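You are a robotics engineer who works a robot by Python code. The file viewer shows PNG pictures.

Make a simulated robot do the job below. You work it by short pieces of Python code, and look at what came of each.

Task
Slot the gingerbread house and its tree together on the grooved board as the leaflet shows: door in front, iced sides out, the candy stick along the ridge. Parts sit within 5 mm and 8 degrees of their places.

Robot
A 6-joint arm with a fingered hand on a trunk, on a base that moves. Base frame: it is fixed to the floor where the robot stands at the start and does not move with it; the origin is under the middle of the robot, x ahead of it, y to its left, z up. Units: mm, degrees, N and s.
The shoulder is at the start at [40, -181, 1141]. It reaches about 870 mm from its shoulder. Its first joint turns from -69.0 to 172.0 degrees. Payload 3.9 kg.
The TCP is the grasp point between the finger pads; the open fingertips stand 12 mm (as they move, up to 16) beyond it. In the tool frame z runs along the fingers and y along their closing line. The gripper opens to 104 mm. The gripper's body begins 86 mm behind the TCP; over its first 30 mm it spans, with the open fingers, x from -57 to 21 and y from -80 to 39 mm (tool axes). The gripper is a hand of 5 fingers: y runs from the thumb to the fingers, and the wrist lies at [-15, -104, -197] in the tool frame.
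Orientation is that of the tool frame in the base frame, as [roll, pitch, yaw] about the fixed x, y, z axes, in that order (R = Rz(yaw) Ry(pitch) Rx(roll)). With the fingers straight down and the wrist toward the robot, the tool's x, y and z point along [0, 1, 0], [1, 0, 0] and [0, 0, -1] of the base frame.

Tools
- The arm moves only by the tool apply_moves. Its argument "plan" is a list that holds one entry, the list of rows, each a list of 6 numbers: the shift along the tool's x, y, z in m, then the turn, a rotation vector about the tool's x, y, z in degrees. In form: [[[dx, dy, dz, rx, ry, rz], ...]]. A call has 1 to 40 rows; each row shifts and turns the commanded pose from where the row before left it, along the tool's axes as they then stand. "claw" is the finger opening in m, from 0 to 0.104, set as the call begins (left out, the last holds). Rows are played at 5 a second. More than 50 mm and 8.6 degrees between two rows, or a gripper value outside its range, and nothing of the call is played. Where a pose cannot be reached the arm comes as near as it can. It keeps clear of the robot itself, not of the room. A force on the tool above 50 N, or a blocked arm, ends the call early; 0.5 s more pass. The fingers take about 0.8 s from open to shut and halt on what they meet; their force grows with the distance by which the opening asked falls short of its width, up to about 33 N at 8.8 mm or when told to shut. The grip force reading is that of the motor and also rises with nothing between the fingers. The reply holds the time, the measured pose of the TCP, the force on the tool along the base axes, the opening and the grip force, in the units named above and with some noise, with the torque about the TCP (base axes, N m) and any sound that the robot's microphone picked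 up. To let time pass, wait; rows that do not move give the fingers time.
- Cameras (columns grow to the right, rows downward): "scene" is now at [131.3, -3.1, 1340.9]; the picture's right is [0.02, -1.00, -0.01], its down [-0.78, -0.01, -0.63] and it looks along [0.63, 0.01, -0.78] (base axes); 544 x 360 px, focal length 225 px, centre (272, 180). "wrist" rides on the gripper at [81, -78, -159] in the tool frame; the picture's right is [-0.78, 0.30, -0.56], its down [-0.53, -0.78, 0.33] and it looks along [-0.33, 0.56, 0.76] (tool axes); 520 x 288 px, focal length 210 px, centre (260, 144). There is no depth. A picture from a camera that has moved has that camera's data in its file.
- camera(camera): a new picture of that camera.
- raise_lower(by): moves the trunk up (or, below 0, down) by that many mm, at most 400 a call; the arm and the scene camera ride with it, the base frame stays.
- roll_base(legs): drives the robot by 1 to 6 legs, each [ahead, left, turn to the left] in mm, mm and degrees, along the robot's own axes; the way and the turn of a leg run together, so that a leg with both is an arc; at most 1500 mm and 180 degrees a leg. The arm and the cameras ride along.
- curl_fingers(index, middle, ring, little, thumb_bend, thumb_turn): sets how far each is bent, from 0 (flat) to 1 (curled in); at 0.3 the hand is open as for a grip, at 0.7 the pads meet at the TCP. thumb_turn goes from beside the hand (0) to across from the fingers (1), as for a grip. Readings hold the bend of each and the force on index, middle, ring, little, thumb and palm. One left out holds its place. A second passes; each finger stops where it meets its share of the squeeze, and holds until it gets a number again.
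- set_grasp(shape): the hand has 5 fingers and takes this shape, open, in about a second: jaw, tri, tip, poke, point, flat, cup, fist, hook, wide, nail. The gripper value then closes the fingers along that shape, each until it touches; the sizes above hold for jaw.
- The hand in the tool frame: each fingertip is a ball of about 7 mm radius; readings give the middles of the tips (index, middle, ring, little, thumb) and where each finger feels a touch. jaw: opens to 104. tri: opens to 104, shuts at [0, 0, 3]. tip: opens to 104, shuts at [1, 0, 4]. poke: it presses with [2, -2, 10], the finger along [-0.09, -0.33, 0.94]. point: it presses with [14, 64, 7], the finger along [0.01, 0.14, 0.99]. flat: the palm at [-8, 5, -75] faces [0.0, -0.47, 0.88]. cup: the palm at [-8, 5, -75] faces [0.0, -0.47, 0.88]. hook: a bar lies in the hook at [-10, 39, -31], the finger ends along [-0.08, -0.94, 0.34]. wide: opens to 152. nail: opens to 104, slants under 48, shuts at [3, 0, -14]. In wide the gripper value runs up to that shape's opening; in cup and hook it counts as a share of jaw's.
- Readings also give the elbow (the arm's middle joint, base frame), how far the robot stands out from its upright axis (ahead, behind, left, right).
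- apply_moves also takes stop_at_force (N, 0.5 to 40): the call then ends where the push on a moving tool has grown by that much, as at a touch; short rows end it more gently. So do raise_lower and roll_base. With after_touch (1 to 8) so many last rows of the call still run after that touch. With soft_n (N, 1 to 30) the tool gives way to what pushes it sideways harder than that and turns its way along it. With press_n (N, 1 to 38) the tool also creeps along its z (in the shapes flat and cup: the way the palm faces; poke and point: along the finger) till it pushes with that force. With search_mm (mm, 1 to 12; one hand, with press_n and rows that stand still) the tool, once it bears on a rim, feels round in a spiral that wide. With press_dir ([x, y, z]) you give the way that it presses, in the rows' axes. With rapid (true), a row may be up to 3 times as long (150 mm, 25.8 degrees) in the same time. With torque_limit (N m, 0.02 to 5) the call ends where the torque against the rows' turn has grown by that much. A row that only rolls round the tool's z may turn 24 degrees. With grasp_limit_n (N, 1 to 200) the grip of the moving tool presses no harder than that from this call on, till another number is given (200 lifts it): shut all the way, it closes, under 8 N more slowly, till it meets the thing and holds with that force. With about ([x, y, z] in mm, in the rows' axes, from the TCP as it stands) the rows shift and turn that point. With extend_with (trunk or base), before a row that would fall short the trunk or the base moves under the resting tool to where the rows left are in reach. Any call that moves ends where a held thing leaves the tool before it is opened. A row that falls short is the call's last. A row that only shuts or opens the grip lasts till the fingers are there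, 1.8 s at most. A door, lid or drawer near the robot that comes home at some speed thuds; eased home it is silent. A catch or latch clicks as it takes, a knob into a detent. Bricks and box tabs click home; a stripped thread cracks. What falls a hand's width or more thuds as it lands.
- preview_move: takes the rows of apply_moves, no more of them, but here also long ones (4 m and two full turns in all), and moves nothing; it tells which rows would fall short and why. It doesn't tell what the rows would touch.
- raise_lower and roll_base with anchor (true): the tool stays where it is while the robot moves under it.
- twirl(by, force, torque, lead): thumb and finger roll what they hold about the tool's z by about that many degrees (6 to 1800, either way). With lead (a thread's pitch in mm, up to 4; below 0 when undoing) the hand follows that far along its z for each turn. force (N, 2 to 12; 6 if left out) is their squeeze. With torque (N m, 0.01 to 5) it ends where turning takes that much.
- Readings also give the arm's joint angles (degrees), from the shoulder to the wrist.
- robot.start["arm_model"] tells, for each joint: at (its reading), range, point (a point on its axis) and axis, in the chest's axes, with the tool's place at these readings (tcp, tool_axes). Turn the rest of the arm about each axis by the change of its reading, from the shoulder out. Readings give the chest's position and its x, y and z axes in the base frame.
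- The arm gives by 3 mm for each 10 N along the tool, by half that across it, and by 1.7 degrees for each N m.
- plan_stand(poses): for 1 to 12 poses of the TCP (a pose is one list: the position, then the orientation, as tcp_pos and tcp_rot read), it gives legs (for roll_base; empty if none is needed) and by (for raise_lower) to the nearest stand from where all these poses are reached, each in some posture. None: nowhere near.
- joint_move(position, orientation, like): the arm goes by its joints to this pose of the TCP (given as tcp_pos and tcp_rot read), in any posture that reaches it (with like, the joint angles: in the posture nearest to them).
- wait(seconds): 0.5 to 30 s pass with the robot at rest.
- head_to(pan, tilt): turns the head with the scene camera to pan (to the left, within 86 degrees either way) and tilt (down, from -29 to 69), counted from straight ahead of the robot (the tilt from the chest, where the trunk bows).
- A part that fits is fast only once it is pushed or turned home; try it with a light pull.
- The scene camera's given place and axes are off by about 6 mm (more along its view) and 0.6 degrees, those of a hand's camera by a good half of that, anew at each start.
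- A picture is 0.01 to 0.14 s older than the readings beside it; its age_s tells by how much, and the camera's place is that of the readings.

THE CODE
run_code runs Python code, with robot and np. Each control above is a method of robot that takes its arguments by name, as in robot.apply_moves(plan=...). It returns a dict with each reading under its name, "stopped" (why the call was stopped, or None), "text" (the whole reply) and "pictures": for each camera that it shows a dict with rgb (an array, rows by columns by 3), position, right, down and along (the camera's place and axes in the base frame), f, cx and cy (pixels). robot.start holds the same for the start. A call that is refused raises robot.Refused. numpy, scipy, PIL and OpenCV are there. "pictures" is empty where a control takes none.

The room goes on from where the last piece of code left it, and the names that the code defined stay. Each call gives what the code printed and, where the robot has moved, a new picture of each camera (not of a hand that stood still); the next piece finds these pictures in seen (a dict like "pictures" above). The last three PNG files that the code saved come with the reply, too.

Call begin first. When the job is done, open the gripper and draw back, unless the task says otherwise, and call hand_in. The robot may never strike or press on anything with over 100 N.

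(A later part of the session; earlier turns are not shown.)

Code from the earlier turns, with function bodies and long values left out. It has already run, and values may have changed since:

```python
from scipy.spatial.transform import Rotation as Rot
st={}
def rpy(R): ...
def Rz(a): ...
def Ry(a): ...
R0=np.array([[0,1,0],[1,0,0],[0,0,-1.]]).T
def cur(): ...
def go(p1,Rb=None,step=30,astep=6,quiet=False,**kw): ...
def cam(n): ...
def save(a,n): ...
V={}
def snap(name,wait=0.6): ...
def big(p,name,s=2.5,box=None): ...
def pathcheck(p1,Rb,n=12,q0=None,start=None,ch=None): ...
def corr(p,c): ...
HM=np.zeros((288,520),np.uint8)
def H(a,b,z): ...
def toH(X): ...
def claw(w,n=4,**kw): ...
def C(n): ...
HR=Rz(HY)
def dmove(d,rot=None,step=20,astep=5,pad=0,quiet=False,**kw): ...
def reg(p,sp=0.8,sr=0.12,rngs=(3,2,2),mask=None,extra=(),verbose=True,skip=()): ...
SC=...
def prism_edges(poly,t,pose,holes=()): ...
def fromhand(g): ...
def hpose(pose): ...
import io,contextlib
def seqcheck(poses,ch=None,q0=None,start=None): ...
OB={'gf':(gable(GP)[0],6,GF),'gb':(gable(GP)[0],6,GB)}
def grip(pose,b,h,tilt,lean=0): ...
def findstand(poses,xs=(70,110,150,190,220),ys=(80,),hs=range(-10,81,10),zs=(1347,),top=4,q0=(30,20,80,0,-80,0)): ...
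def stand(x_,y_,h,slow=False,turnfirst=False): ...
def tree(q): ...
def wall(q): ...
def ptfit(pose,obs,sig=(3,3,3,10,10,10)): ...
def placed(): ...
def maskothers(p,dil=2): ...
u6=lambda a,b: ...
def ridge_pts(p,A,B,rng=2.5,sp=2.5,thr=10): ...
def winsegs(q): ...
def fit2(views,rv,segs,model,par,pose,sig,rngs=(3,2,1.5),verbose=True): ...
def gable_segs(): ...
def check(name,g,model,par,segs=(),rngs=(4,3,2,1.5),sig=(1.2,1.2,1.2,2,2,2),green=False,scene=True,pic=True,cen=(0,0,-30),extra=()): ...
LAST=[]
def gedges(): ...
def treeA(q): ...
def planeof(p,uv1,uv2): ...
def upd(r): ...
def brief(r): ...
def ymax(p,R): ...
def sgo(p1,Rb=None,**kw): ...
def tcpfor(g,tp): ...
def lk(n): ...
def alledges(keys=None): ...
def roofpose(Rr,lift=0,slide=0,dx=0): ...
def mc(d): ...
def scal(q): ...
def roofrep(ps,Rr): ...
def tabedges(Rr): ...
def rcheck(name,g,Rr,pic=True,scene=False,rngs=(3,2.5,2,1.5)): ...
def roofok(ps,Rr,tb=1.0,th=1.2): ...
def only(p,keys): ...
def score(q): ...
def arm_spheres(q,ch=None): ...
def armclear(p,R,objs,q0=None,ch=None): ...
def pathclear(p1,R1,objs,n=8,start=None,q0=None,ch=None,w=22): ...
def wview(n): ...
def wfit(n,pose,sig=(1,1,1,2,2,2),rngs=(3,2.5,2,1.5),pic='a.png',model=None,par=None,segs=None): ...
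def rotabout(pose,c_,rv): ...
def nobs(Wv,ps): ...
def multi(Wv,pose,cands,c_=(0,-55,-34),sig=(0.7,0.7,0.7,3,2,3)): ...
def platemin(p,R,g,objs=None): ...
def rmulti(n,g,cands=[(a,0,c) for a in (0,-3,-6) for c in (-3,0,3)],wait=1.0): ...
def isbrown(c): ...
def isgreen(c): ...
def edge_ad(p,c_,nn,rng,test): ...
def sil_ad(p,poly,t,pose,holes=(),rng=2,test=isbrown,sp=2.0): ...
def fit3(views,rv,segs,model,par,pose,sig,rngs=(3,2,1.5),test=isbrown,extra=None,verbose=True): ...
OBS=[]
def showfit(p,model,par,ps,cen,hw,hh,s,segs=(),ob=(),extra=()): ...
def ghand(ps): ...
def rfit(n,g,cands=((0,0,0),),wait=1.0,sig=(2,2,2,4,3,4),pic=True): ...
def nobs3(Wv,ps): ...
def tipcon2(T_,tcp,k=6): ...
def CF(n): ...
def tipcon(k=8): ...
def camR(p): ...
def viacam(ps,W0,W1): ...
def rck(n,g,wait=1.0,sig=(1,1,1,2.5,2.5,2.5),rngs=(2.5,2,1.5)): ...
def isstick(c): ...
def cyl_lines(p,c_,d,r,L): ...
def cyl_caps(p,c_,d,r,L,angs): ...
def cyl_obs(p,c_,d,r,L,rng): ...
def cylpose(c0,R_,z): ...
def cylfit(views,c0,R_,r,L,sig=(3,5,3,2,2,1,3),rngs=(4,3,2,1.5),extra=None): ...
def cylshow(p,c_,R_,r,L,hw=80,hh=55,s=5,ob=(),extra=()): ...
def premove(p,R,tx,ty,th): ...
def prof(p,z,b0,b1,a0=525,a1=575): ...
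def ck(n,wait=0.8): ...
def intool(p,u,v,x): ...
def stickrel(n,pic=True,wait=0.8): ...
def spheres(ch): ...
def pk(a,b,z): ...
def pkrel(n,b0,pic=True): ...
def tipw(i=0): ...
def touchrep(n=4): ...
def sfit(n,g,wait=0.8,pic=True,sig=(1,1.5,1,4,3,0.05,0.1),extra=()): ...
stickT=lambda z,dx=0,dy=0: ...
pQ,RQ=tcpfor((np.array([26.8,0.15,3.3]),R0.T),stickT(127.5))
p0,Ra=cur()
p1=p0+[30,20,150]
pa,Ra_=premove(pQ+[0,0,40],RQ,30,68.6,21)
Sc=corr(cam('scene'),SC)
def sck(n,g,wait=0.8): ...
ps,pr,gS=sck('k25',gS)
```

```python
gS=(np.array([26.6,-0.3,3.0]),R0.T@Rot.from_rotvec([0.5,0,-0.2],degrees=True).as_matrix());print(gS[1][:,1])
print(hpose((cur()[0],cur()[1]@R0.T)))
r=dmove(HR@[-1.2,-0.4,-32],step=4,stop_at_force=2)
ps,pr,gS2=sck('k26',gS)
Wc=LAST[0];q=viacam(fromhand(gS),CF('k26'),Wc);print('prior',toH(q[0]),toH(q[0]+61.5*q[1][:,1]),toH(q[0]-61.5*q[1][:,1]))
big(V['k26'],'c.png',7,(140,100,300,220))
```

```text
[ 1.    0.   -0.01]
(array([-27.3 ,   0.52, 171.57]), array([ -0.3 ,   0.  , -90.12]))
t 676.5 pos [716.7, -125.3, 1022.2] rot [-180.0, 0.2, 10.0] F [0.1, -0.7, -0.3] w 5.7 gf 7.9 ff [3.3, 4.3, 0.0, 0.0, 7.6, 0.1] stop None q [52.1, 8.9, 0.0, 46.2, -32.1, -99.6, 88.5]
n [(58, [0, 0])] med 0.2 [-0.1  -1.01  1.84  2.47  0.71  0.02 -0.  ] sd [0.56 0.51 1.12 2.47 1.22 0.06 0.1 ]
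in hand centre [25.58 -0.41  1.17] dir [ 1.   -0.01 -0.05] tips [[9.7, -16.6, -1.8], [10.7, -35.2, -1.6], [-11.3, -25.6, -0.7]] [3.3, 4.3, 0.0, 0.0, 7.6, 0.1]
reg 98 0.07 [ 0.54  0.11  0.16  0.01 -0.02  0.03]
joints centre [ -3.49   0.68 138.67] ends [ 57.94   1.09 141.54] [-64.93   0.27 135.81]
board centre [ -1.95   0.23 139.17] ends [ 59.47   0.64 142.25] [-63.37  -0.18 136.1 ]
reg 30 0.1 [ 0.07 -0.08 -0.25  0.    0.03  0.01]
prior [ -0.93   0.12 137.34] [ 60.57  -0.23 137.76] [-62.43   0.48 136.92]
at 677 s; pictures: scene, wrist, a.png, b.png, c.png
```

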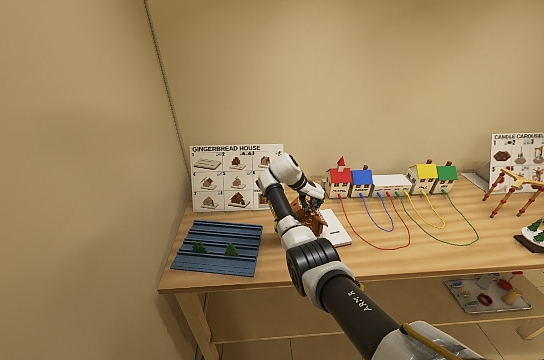

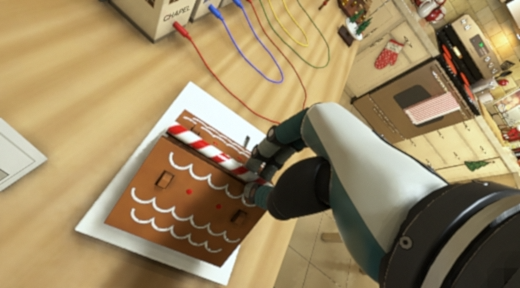

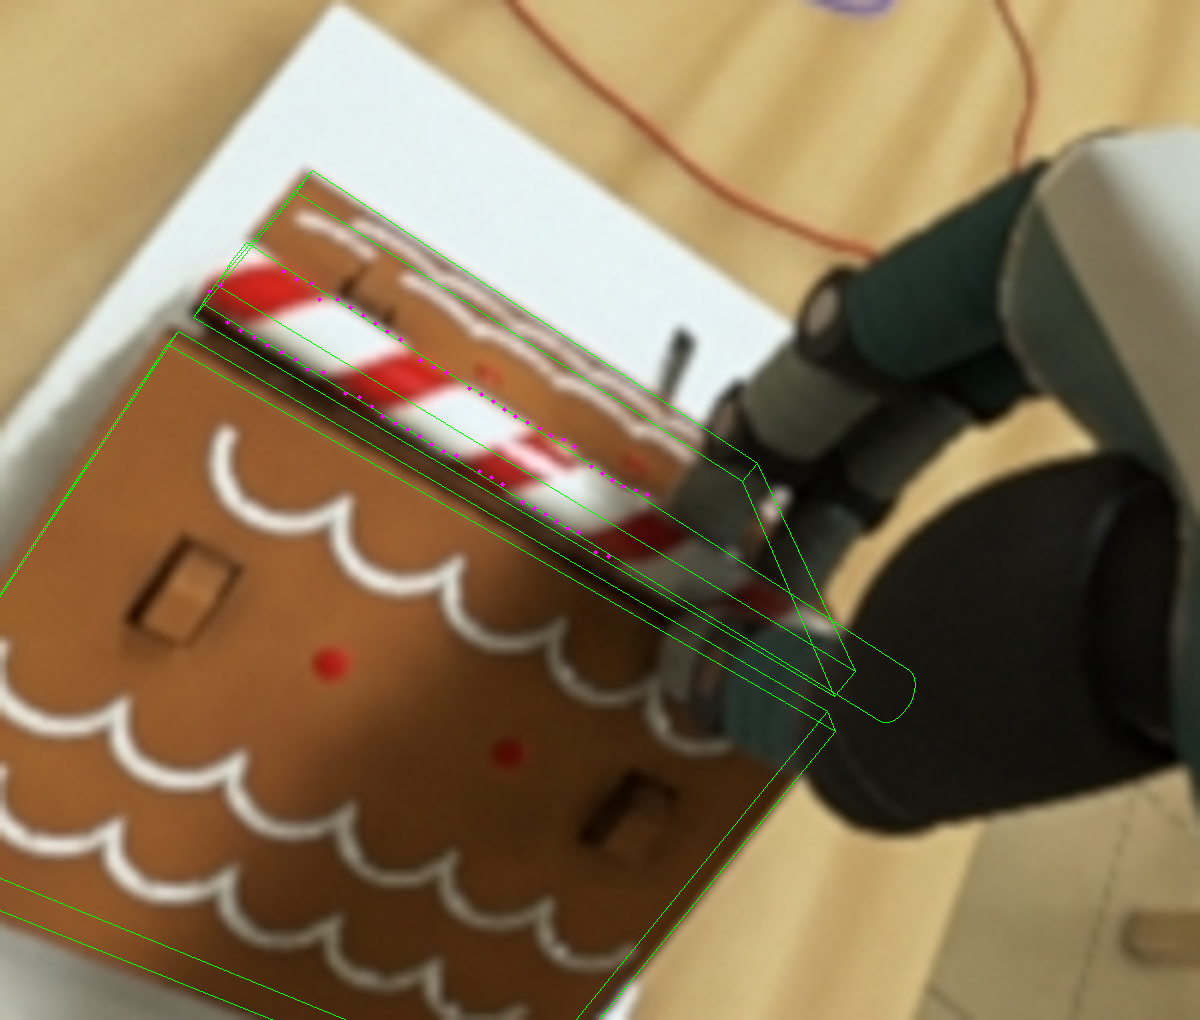

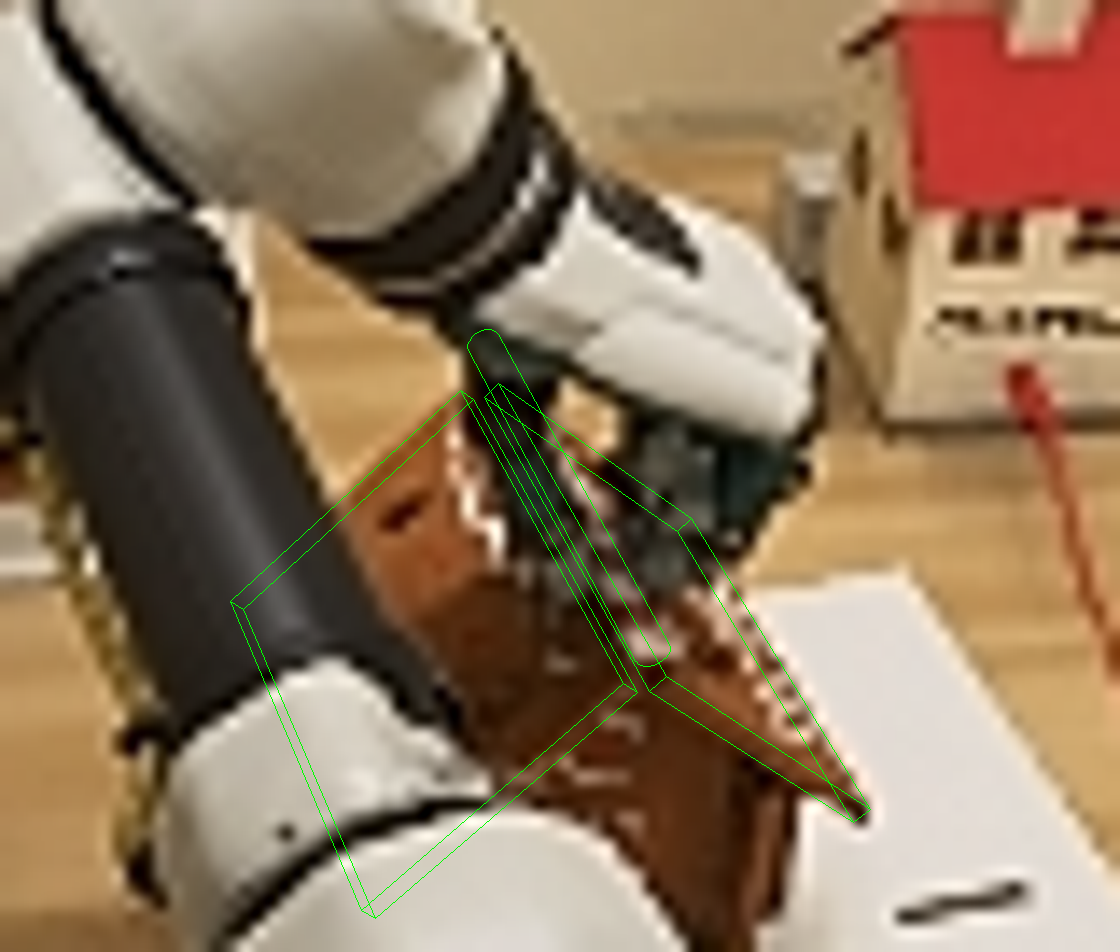

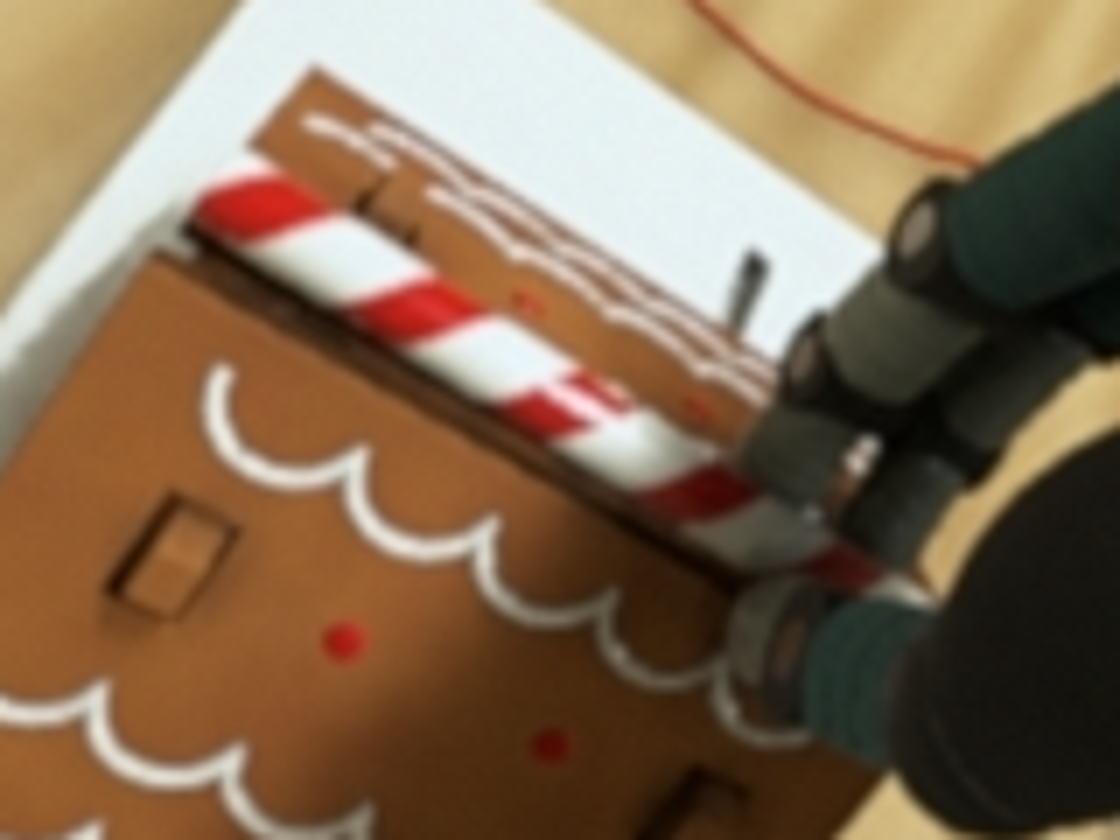

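```python
r=dmove(HR@[0.7,0,-5],step=1,stop_at_force=1.5)
if not r['stopped']: r=dmove([0,0,-7],step=0.5,stop_at_force=1.3)
ps,pr,gS2=sck('k27',gS)
Wc=LAST[0];q=viacam(fromhand(gS),CF('k27'),Wc);print('prior',toH(q[0]),toH(q[0]+61.5*q[1][:,1]),toH(q[0]-61.5*q[1][:,1]))
touchrep(3)
big(V['k27'],'c.png',7,(140,100,300,220))
```

```text
t 679.0 pos [717.2, -124.9, 1019.6] rot [179.9, 0.3, 10.0] F [0.2, -0.3, 0.9] w 5.7 gf 7.2 ff [3.3, 5.1, 0.0, 0.1, 7.4, 0.0] stop stopped in row 6: the force on the tool  q [52.3, 8.9, 0.0, 45.5, -32.1, -99.2, 88.8]
n [(49, [0, 0])] med 0.16 [-0.29 -1.7   2.42  5.31  1.61  0.02 -0.  ] sd [0.65 0.51 1.32 2.91 1.45 0.05 0.1 ]
in hand centre [24.88 -0.6   0.59] dir [ 0.99 -0.03 -0.1 ] tips [[9.6, -16.2, -1.6], [10.3, -34.8, -0.5], [-10.4, -25.5, 0.5]] [3.4, 5.1, 0.1, 0.1, 7.6, 0.1]
reg 97 0.1 [ 1.55 -0.42 -0.08 -0.03 -0.02 -0.04]
joints centre [ -3.71   1.3  136.65] ends [ 57.49   2.69 142.55] [-64.91  -0.1  130.75]
board centre [ -2.07   0.53 136.76] ends [ 59.12   1.96 142.81] [-63.25  -0.9  130.71]
reg 30 0.09 [ 0.15 -0.03 -0.14  0.02  0.01 -0.  ]
prior [ -0.35   0.22 134.35] [ 61.15  -0.09 134.72] [-61.85   0.53 133.98]
touch-tip [[-0.5, -4.7, -0.9], [1.2, -5.4, 0.1], [0.9, 5.4, 0.0]] tips [[9.2, 9.4, 3.8], [-9.4, 10.6, 4.6], [-0.8, -10.4, 2.7]] [3.4, 5.0, 0.1, 0.0, 7.5, 0.0] [-0.19, -0.57, 0.3] 5.7
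at 681 s; pictures: scene, wrist, a.png, b.png, c.png
```

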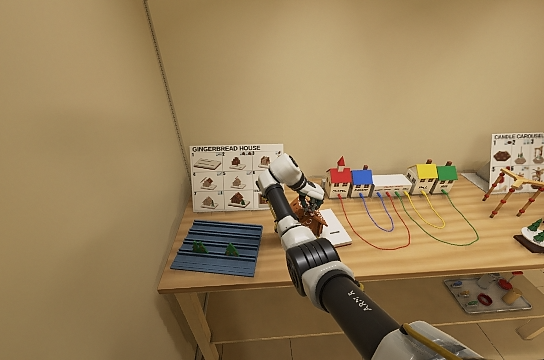

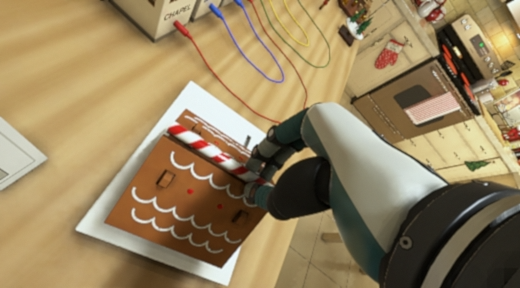

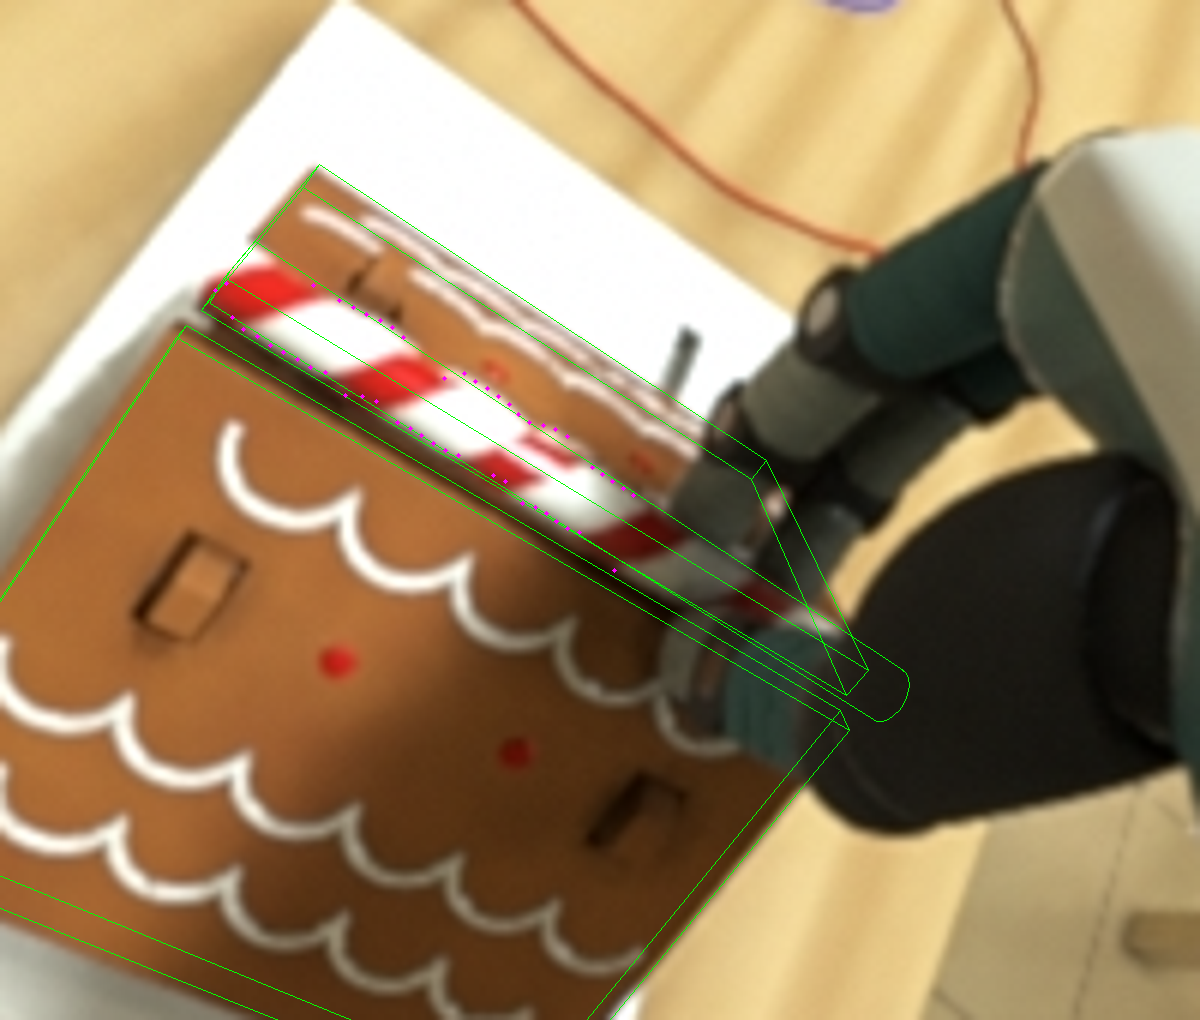

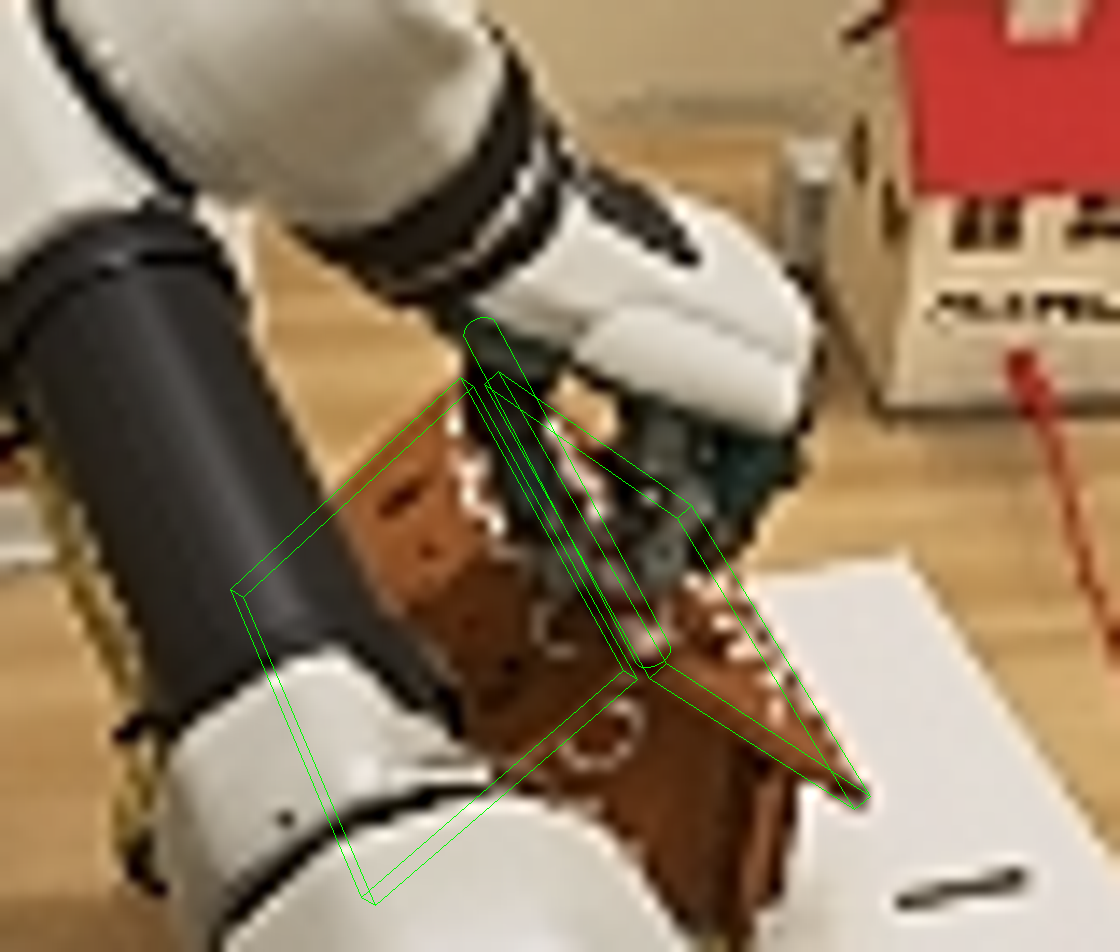

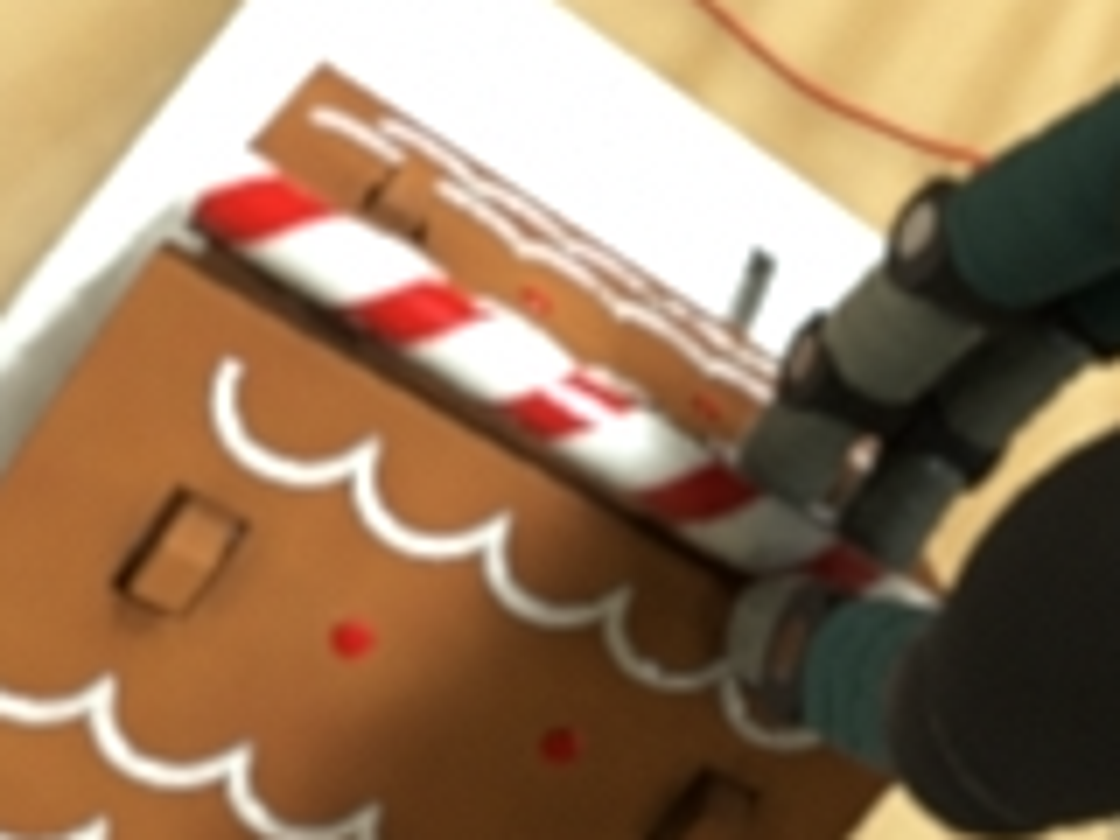

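```python
def seatshow(n,name='c.png'):
    Wm=dict(C(n));Wm['position']=(np.array(Wm['position'])+CF(n)['position'])/2
    with contextlib.redirect_stdout(io.StringIO()):Wc=reg(Wm,mask=HM)
    c_,R_=stickT(126.6);save(cylshow(Wc,c_,R_,5,61.5,90,65,7),name);return Wc
def pitchabout(deg,d=(0,0,0),**kw):
    p0,Ra=cur();X=p0+Ra@[0,0,3.5];D=HR@Ry(deg)@HR.T
    return go(X+D@(p0-X)+np.array(d,float),D@Ra,step=1,astep=0.5,**kw)
r=pitchabout(3.5,stop_at_force=1.8)
snap('k28',0.8);seatshow('k27','a.png');Wc=seatshow('k28','b.png');touchrep(2)
```

```text
t 683.2 pos [717.9, -125.7, 1020.1] rot [179.7, 3.4, 9.9] F [0.5, 0.1, -0.5] w 5.7 gf 8.1 ff [3.3, 4.4, 0.1, 0.0, 7.6, 0.0] stop None q [55.4, 8.9, 0.0, 39.5, -32.5, -99.1, 88.1]
touch-tip [[0.1, -4.6, -0.7], [0.8, -5.5, -0.9], [-0.6, 5.3, 1.2]] tips [[8.8, 11.0, 4.9], [-8.5, 10.7, 4.6], [0.2, -10.2, 2.1]] [3.1, 4.8, 0.0, 0.0, 7.9, 0.1] [-0.01, -0.09, 0.08] 5.1
at 685 s; pictures: scene, wrist, a.png, b.png
```

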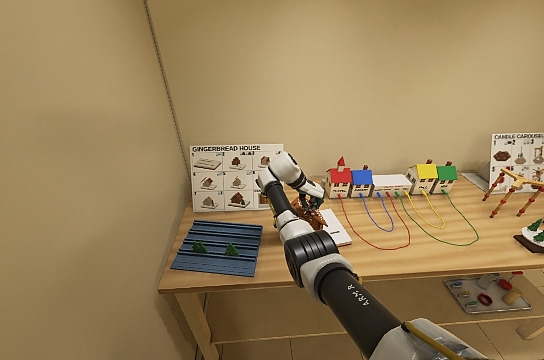

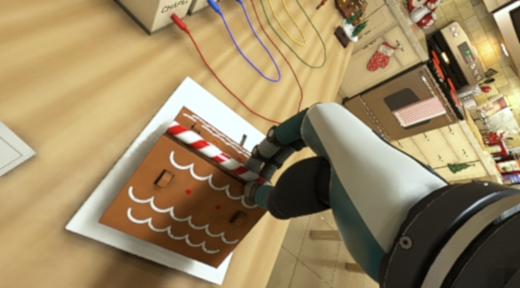

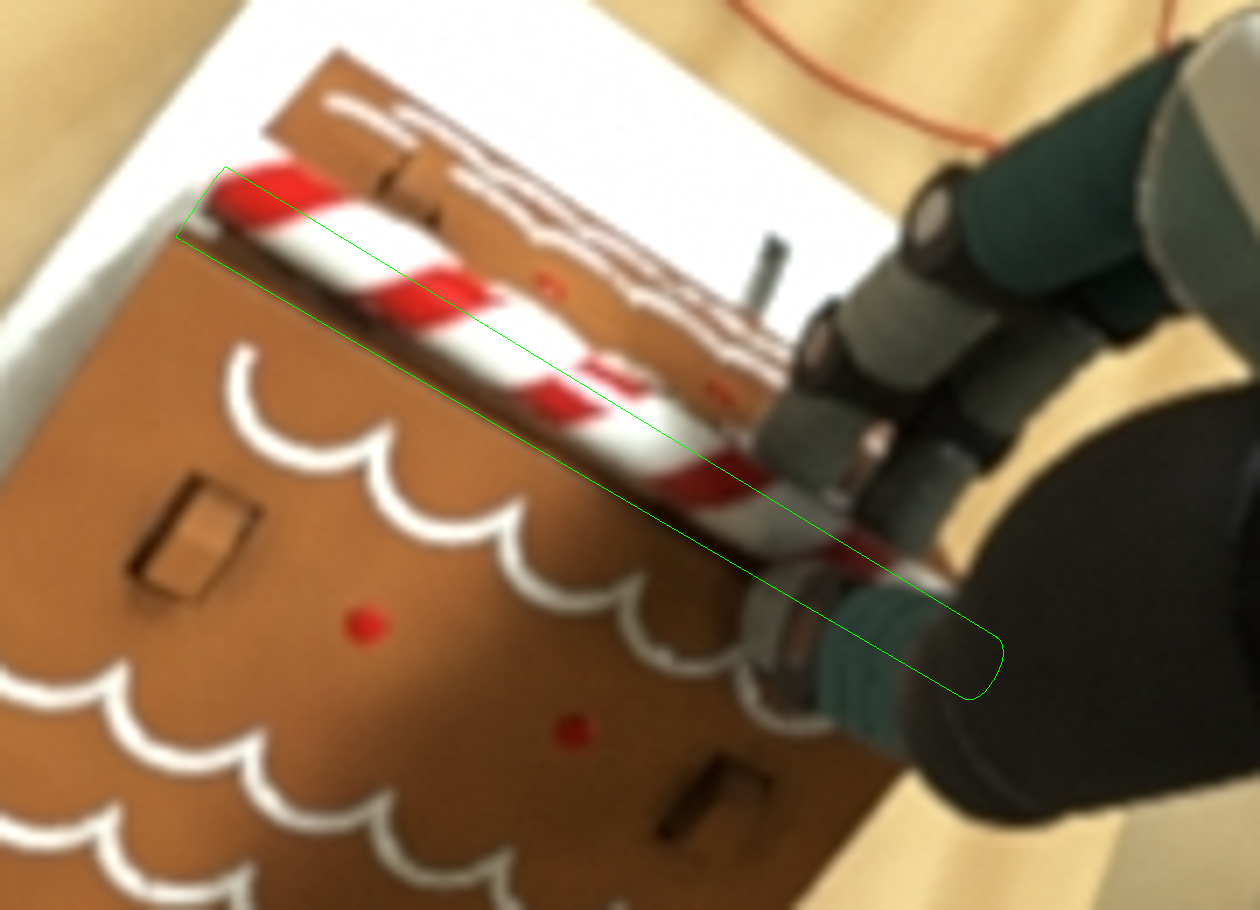

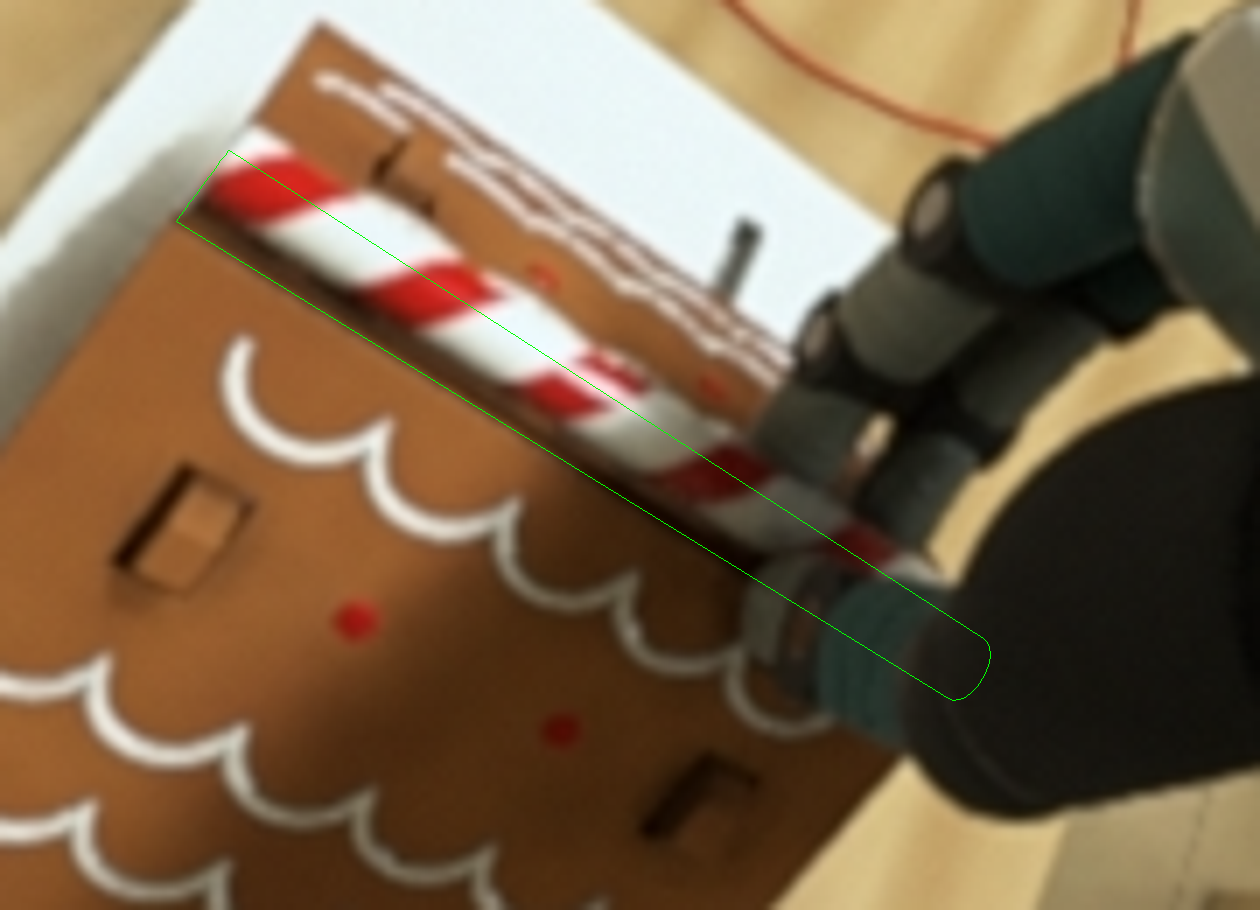

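```python
r=dmove([0,0,-6],step=0.4,stop_at_force=1.8)
snap('k29',0.8);Wc=seatshow('k29','b.png');touchrep(3);print(st['touch'],toH(cur()[0]))
q=viacam(fromhand(gS),CF('k29'),Wc);print('grip point',toH(q[0]-26.6*q[1][:,1]))
```

```text
t 686.7 pos [717.8, -126.1, 1017.9] rot [180.0, 4.0, 9.9] F [0.9, -0.5, 0.6] w 5.2 gf 7.9 ff [3.3, 5.0, 0.1, 0.1, 8.0, 0.0] stop stopped in row 6: the force on the tool  q [56.0, 8.8, 0.0, 38.0, -32.3, -98.8, 88.2]
touch-tip [[0.2, -5.0, -1.3], [-0.3, -5.6, 0.5], [-0.2, 6.2, 1.1]] tips [[8.8, 11.0, 4.9], [-7.6, 11.5, 3.9], [0.2, -10.2, 2.1]] [3.1, 4.6, 0.0, 0.0, 8.0, 0.0] [-0.34, 0.33, 0.56] 5.2
[[9.0, 6.2, 3.4], [-8.3, 5.8, 4.3], None, None, [-0.1, -4.6, 3.3]] [-28.16  -0.85 135.57]
grip point [-26.42  -0.52 133.1 ]
at 689 s; pictures: scene, wrist, b.png
```

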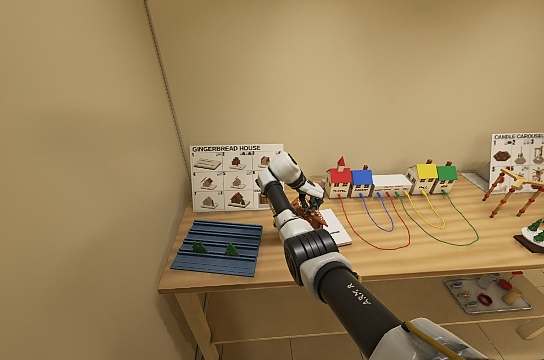

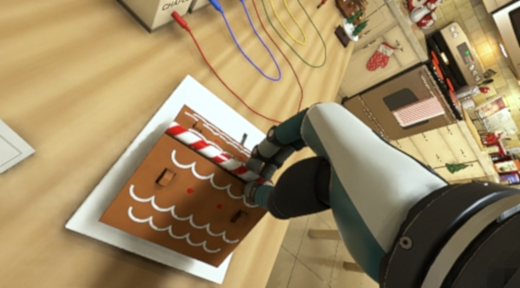

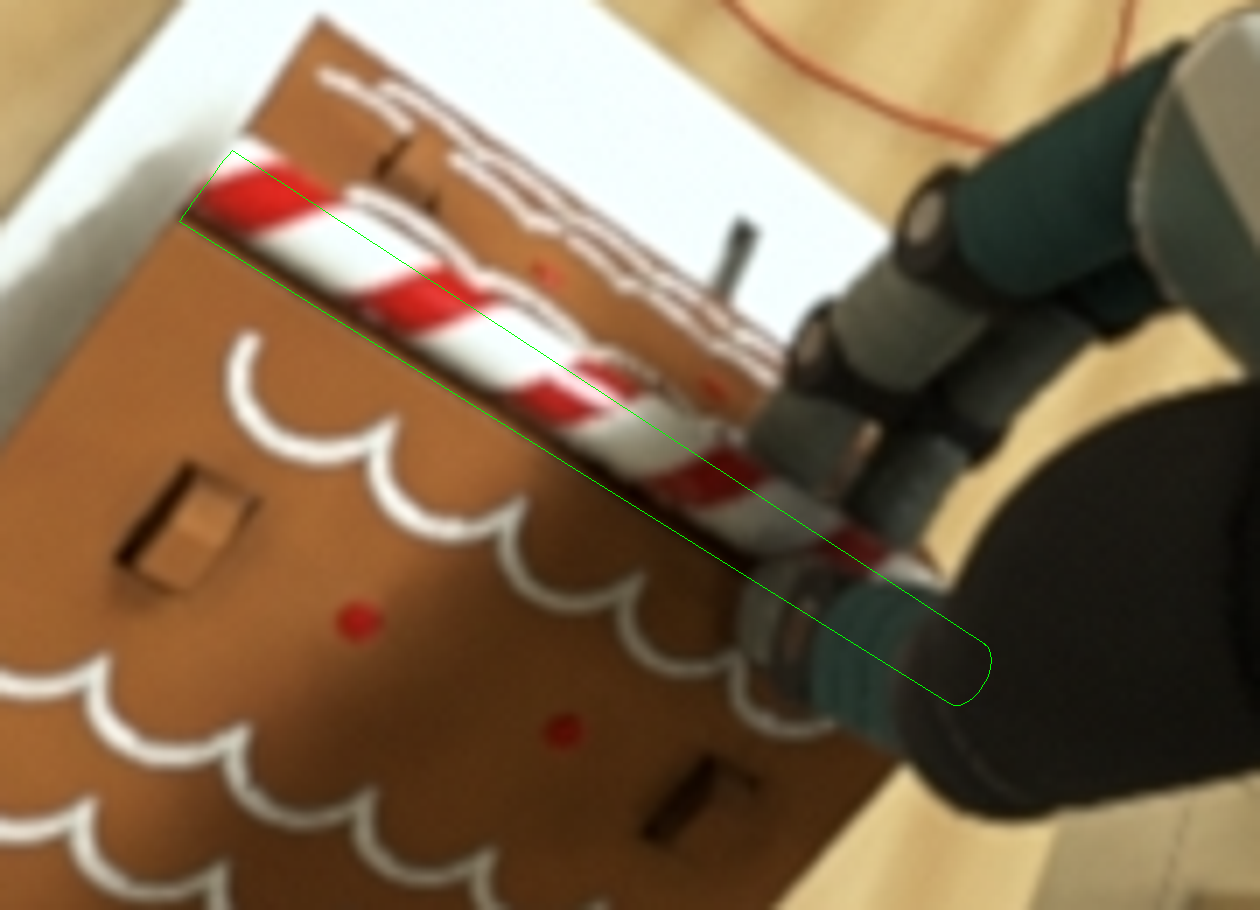

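```python
r=pitchabout(2.0,d=HR@[-0.7,0.2,0],stop_at_force=2.5)
snap('k30',0.5);seatshow('k30','a.png')
r=claw(0,5,grasp_limit_n=2);brief(r)
r=claw(10,6);brief(r);print(st['fingertips'],[l for l in r['text'].split('\n') if 'sound' in l.lower() or 'hear' in l.lower()])
snap('k31',1.0);seatshow('k31','b.png');print(st['finger forces'],st['mean force'])
```

```text
t 690.4 pos [716.7, -125.0, 1017.6] rot [180.0, 5.8, 10.2] F [1.0, 0.1, 0.0] w 5.1 gf 8.3 ff [3.3, 4.5, 0.0, 0.0, 7.6, 0.0] stop None q [57.8, 8.7, 0.0, 34.7, -32.5, -98.8, 87.9]
t 692.4 pos [716.6, -125.2, 1017.5] rot [-180.0, 5.7, 10.1] F [0.2, 0.7, 0.0] w 3.8 gf 2.0 ff [0.9, 1.8, 0.1, 0.0, 2.8, 0.1] stop None q [57.7, 8.8, 0.0, 34.7, -32.5, -98.8, 87.9]
t 694.0 pos [716.6, -125.1, 1017.5] rot [-180.0, 5.7, 10.1] F [0.9, -0.7, -1.2] w 11.4 gf 0.1 ff [0.0, 0.0, 0.0, 0.0, 0.1, 0.0] stop None q [57.8, 8.8, 0.0, 34.7, -32.5, -98.8, 87.9]
[[8.8, 11.5, 4.4], [-9.2, 12.5, 3.4], [-24.9, -6.8, -55.1], [-35.9, -7.8, -61.5], [-0.1, -12.9, 3.3]] []
[0.1, 0.0, 0.0, 0.0, 0.1, 0.0] [0.25, 0.0, 0.12]
at 695 s; pictures: scene, wrist, a.png, b.png
```

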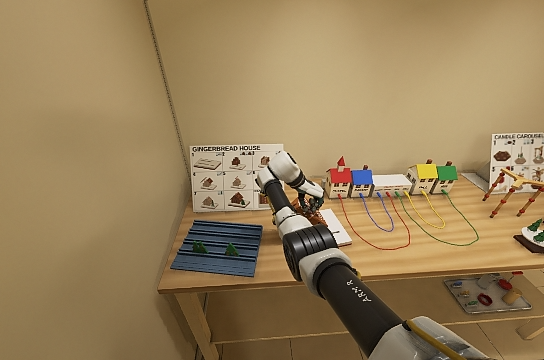

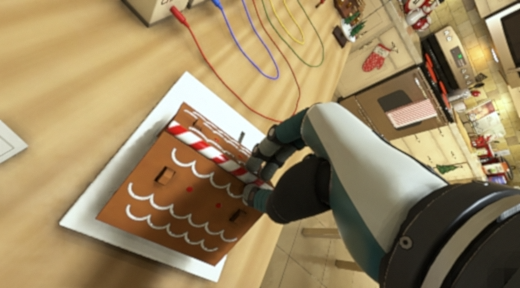

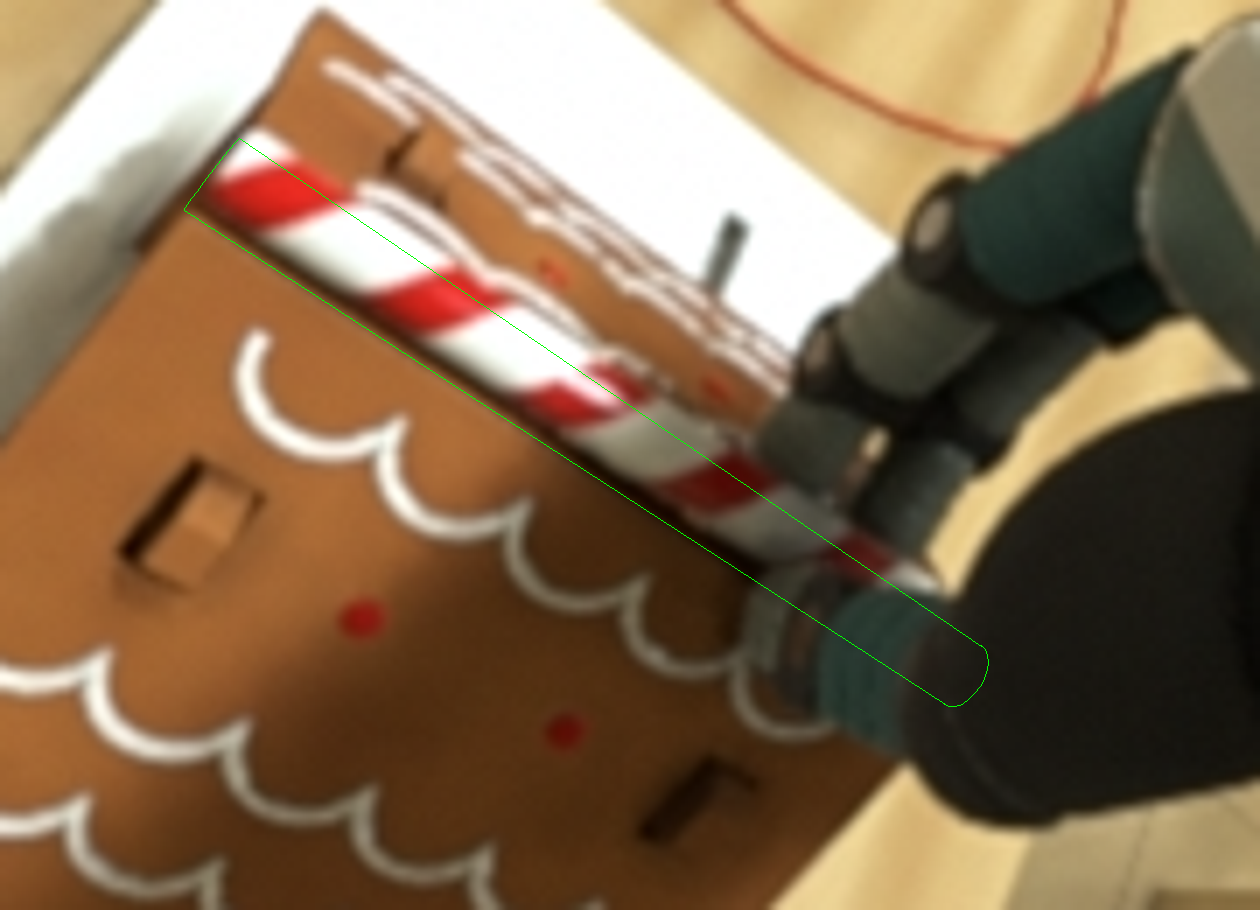

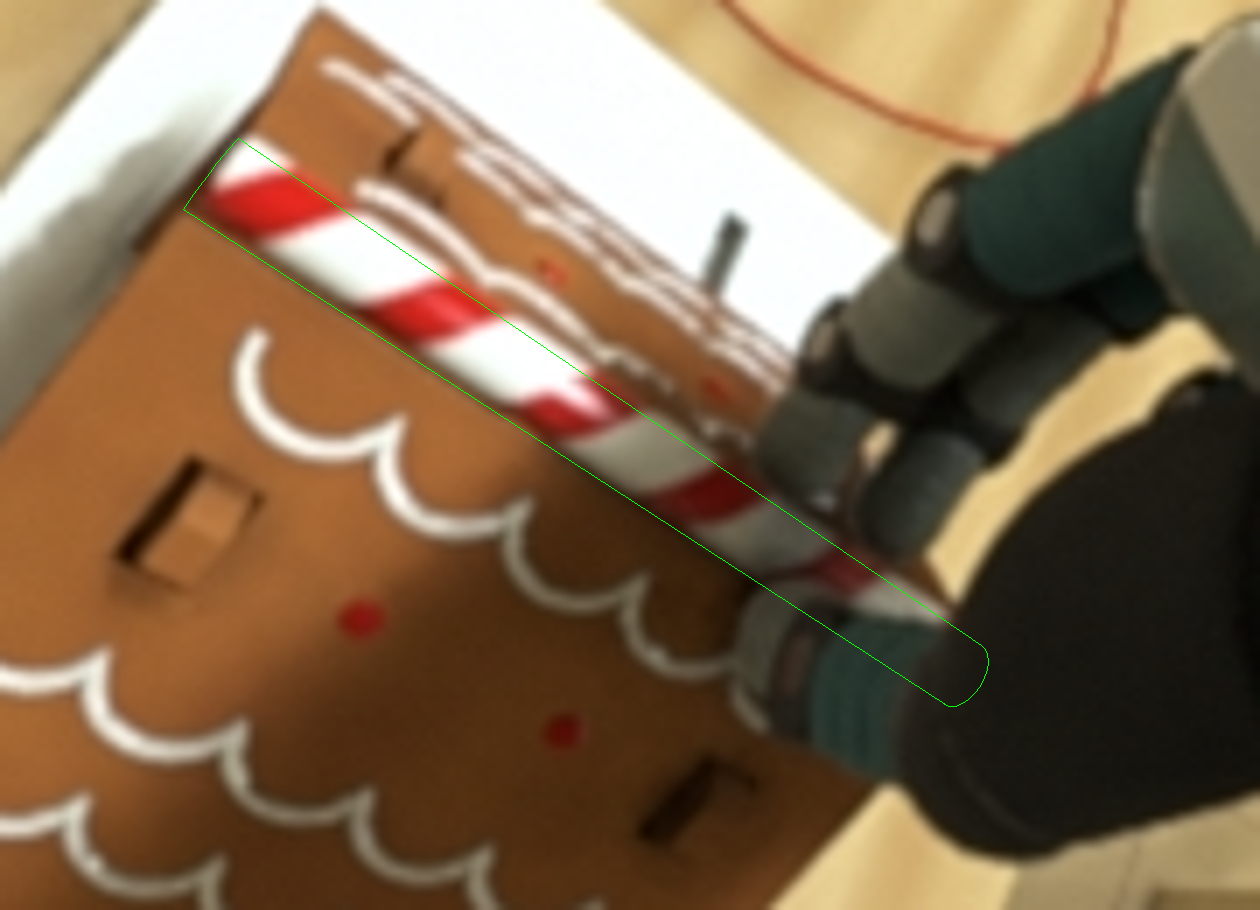

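```python
r=claw(17,4,grasp_limit_n=14)
r=dmove([0,0,20],step=4,stop_at_force=2)
p1=cur()[0]+HR@[-25,0,25];print(pathcheck(p1,RQ))
r=sgo(p1,RQ,step=10,astep=2)
snap('k32',0.8);Wc=seatshow('k32','a.png')
Wc['mask']=wview('k32')['mask']
c1,R1,r1,L1=cylfit([Wc],*stickT(126.6),4.85,61.5,sig=(2,3,1,0.2,1,0.1,0.2),rngs=(2,1.5));print(toH(c1),rpy(stickT(0)[1].T@R1))
Sc=reg(corr(cam('scene'),SC),sp=1.5,sr=0.15,rngs=(1.5,1.5));save(cylshow(Sc,*stickT(126.6),4.8,61.5,40,34,14),'b.png')
```

```text
t 697.6 pos [718.2, -126.0, 1039.3] rot [-180.0, 5.7, 10.1] F [-0.7, 0.6, -0.4] w 18.7 gf 0.0 ff [0.0, 0.0, 0.0, 0.0, 0.0, 0.0] stop None q [58.5, 8.9, 0.0, 37.1, -32.8, -101.3, 86.0]
(np.float64(6.9), array([  49.42,    9.85,   59.08,  -32.27, -108.11,   82.63]))
t 698.9 pos [692.1, -129.5, 1062.9] rot [180.0, -0.2, 10.1] F [0.0, -1.2, 0.1] w 18.7 gf 0.0 ff [0.1, 0.0, 0.0, 0.0, 0.1, 0.0] stop None q [48.6, 9.5, 0.0, 60.6, -32.7, -108.7, 82.6]
n [(90, [0, 0, 0, 0, 0])] med 0.14 [ 1.4   0.72  0.03 -0.   -0.02 -0.04  0.  ] sd [0.39 0.39 0.98 0.2  0.17 0.07 0.2 ]
[  0.72  -1.4  126.63] [-0.   -0.   -0.02]
reg 45 0.19 [-0.09 -0.13 -0.25 -0.02  0.05  0.02]
at 700 s; pictures: scene, wrist, a.png, b.png
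```

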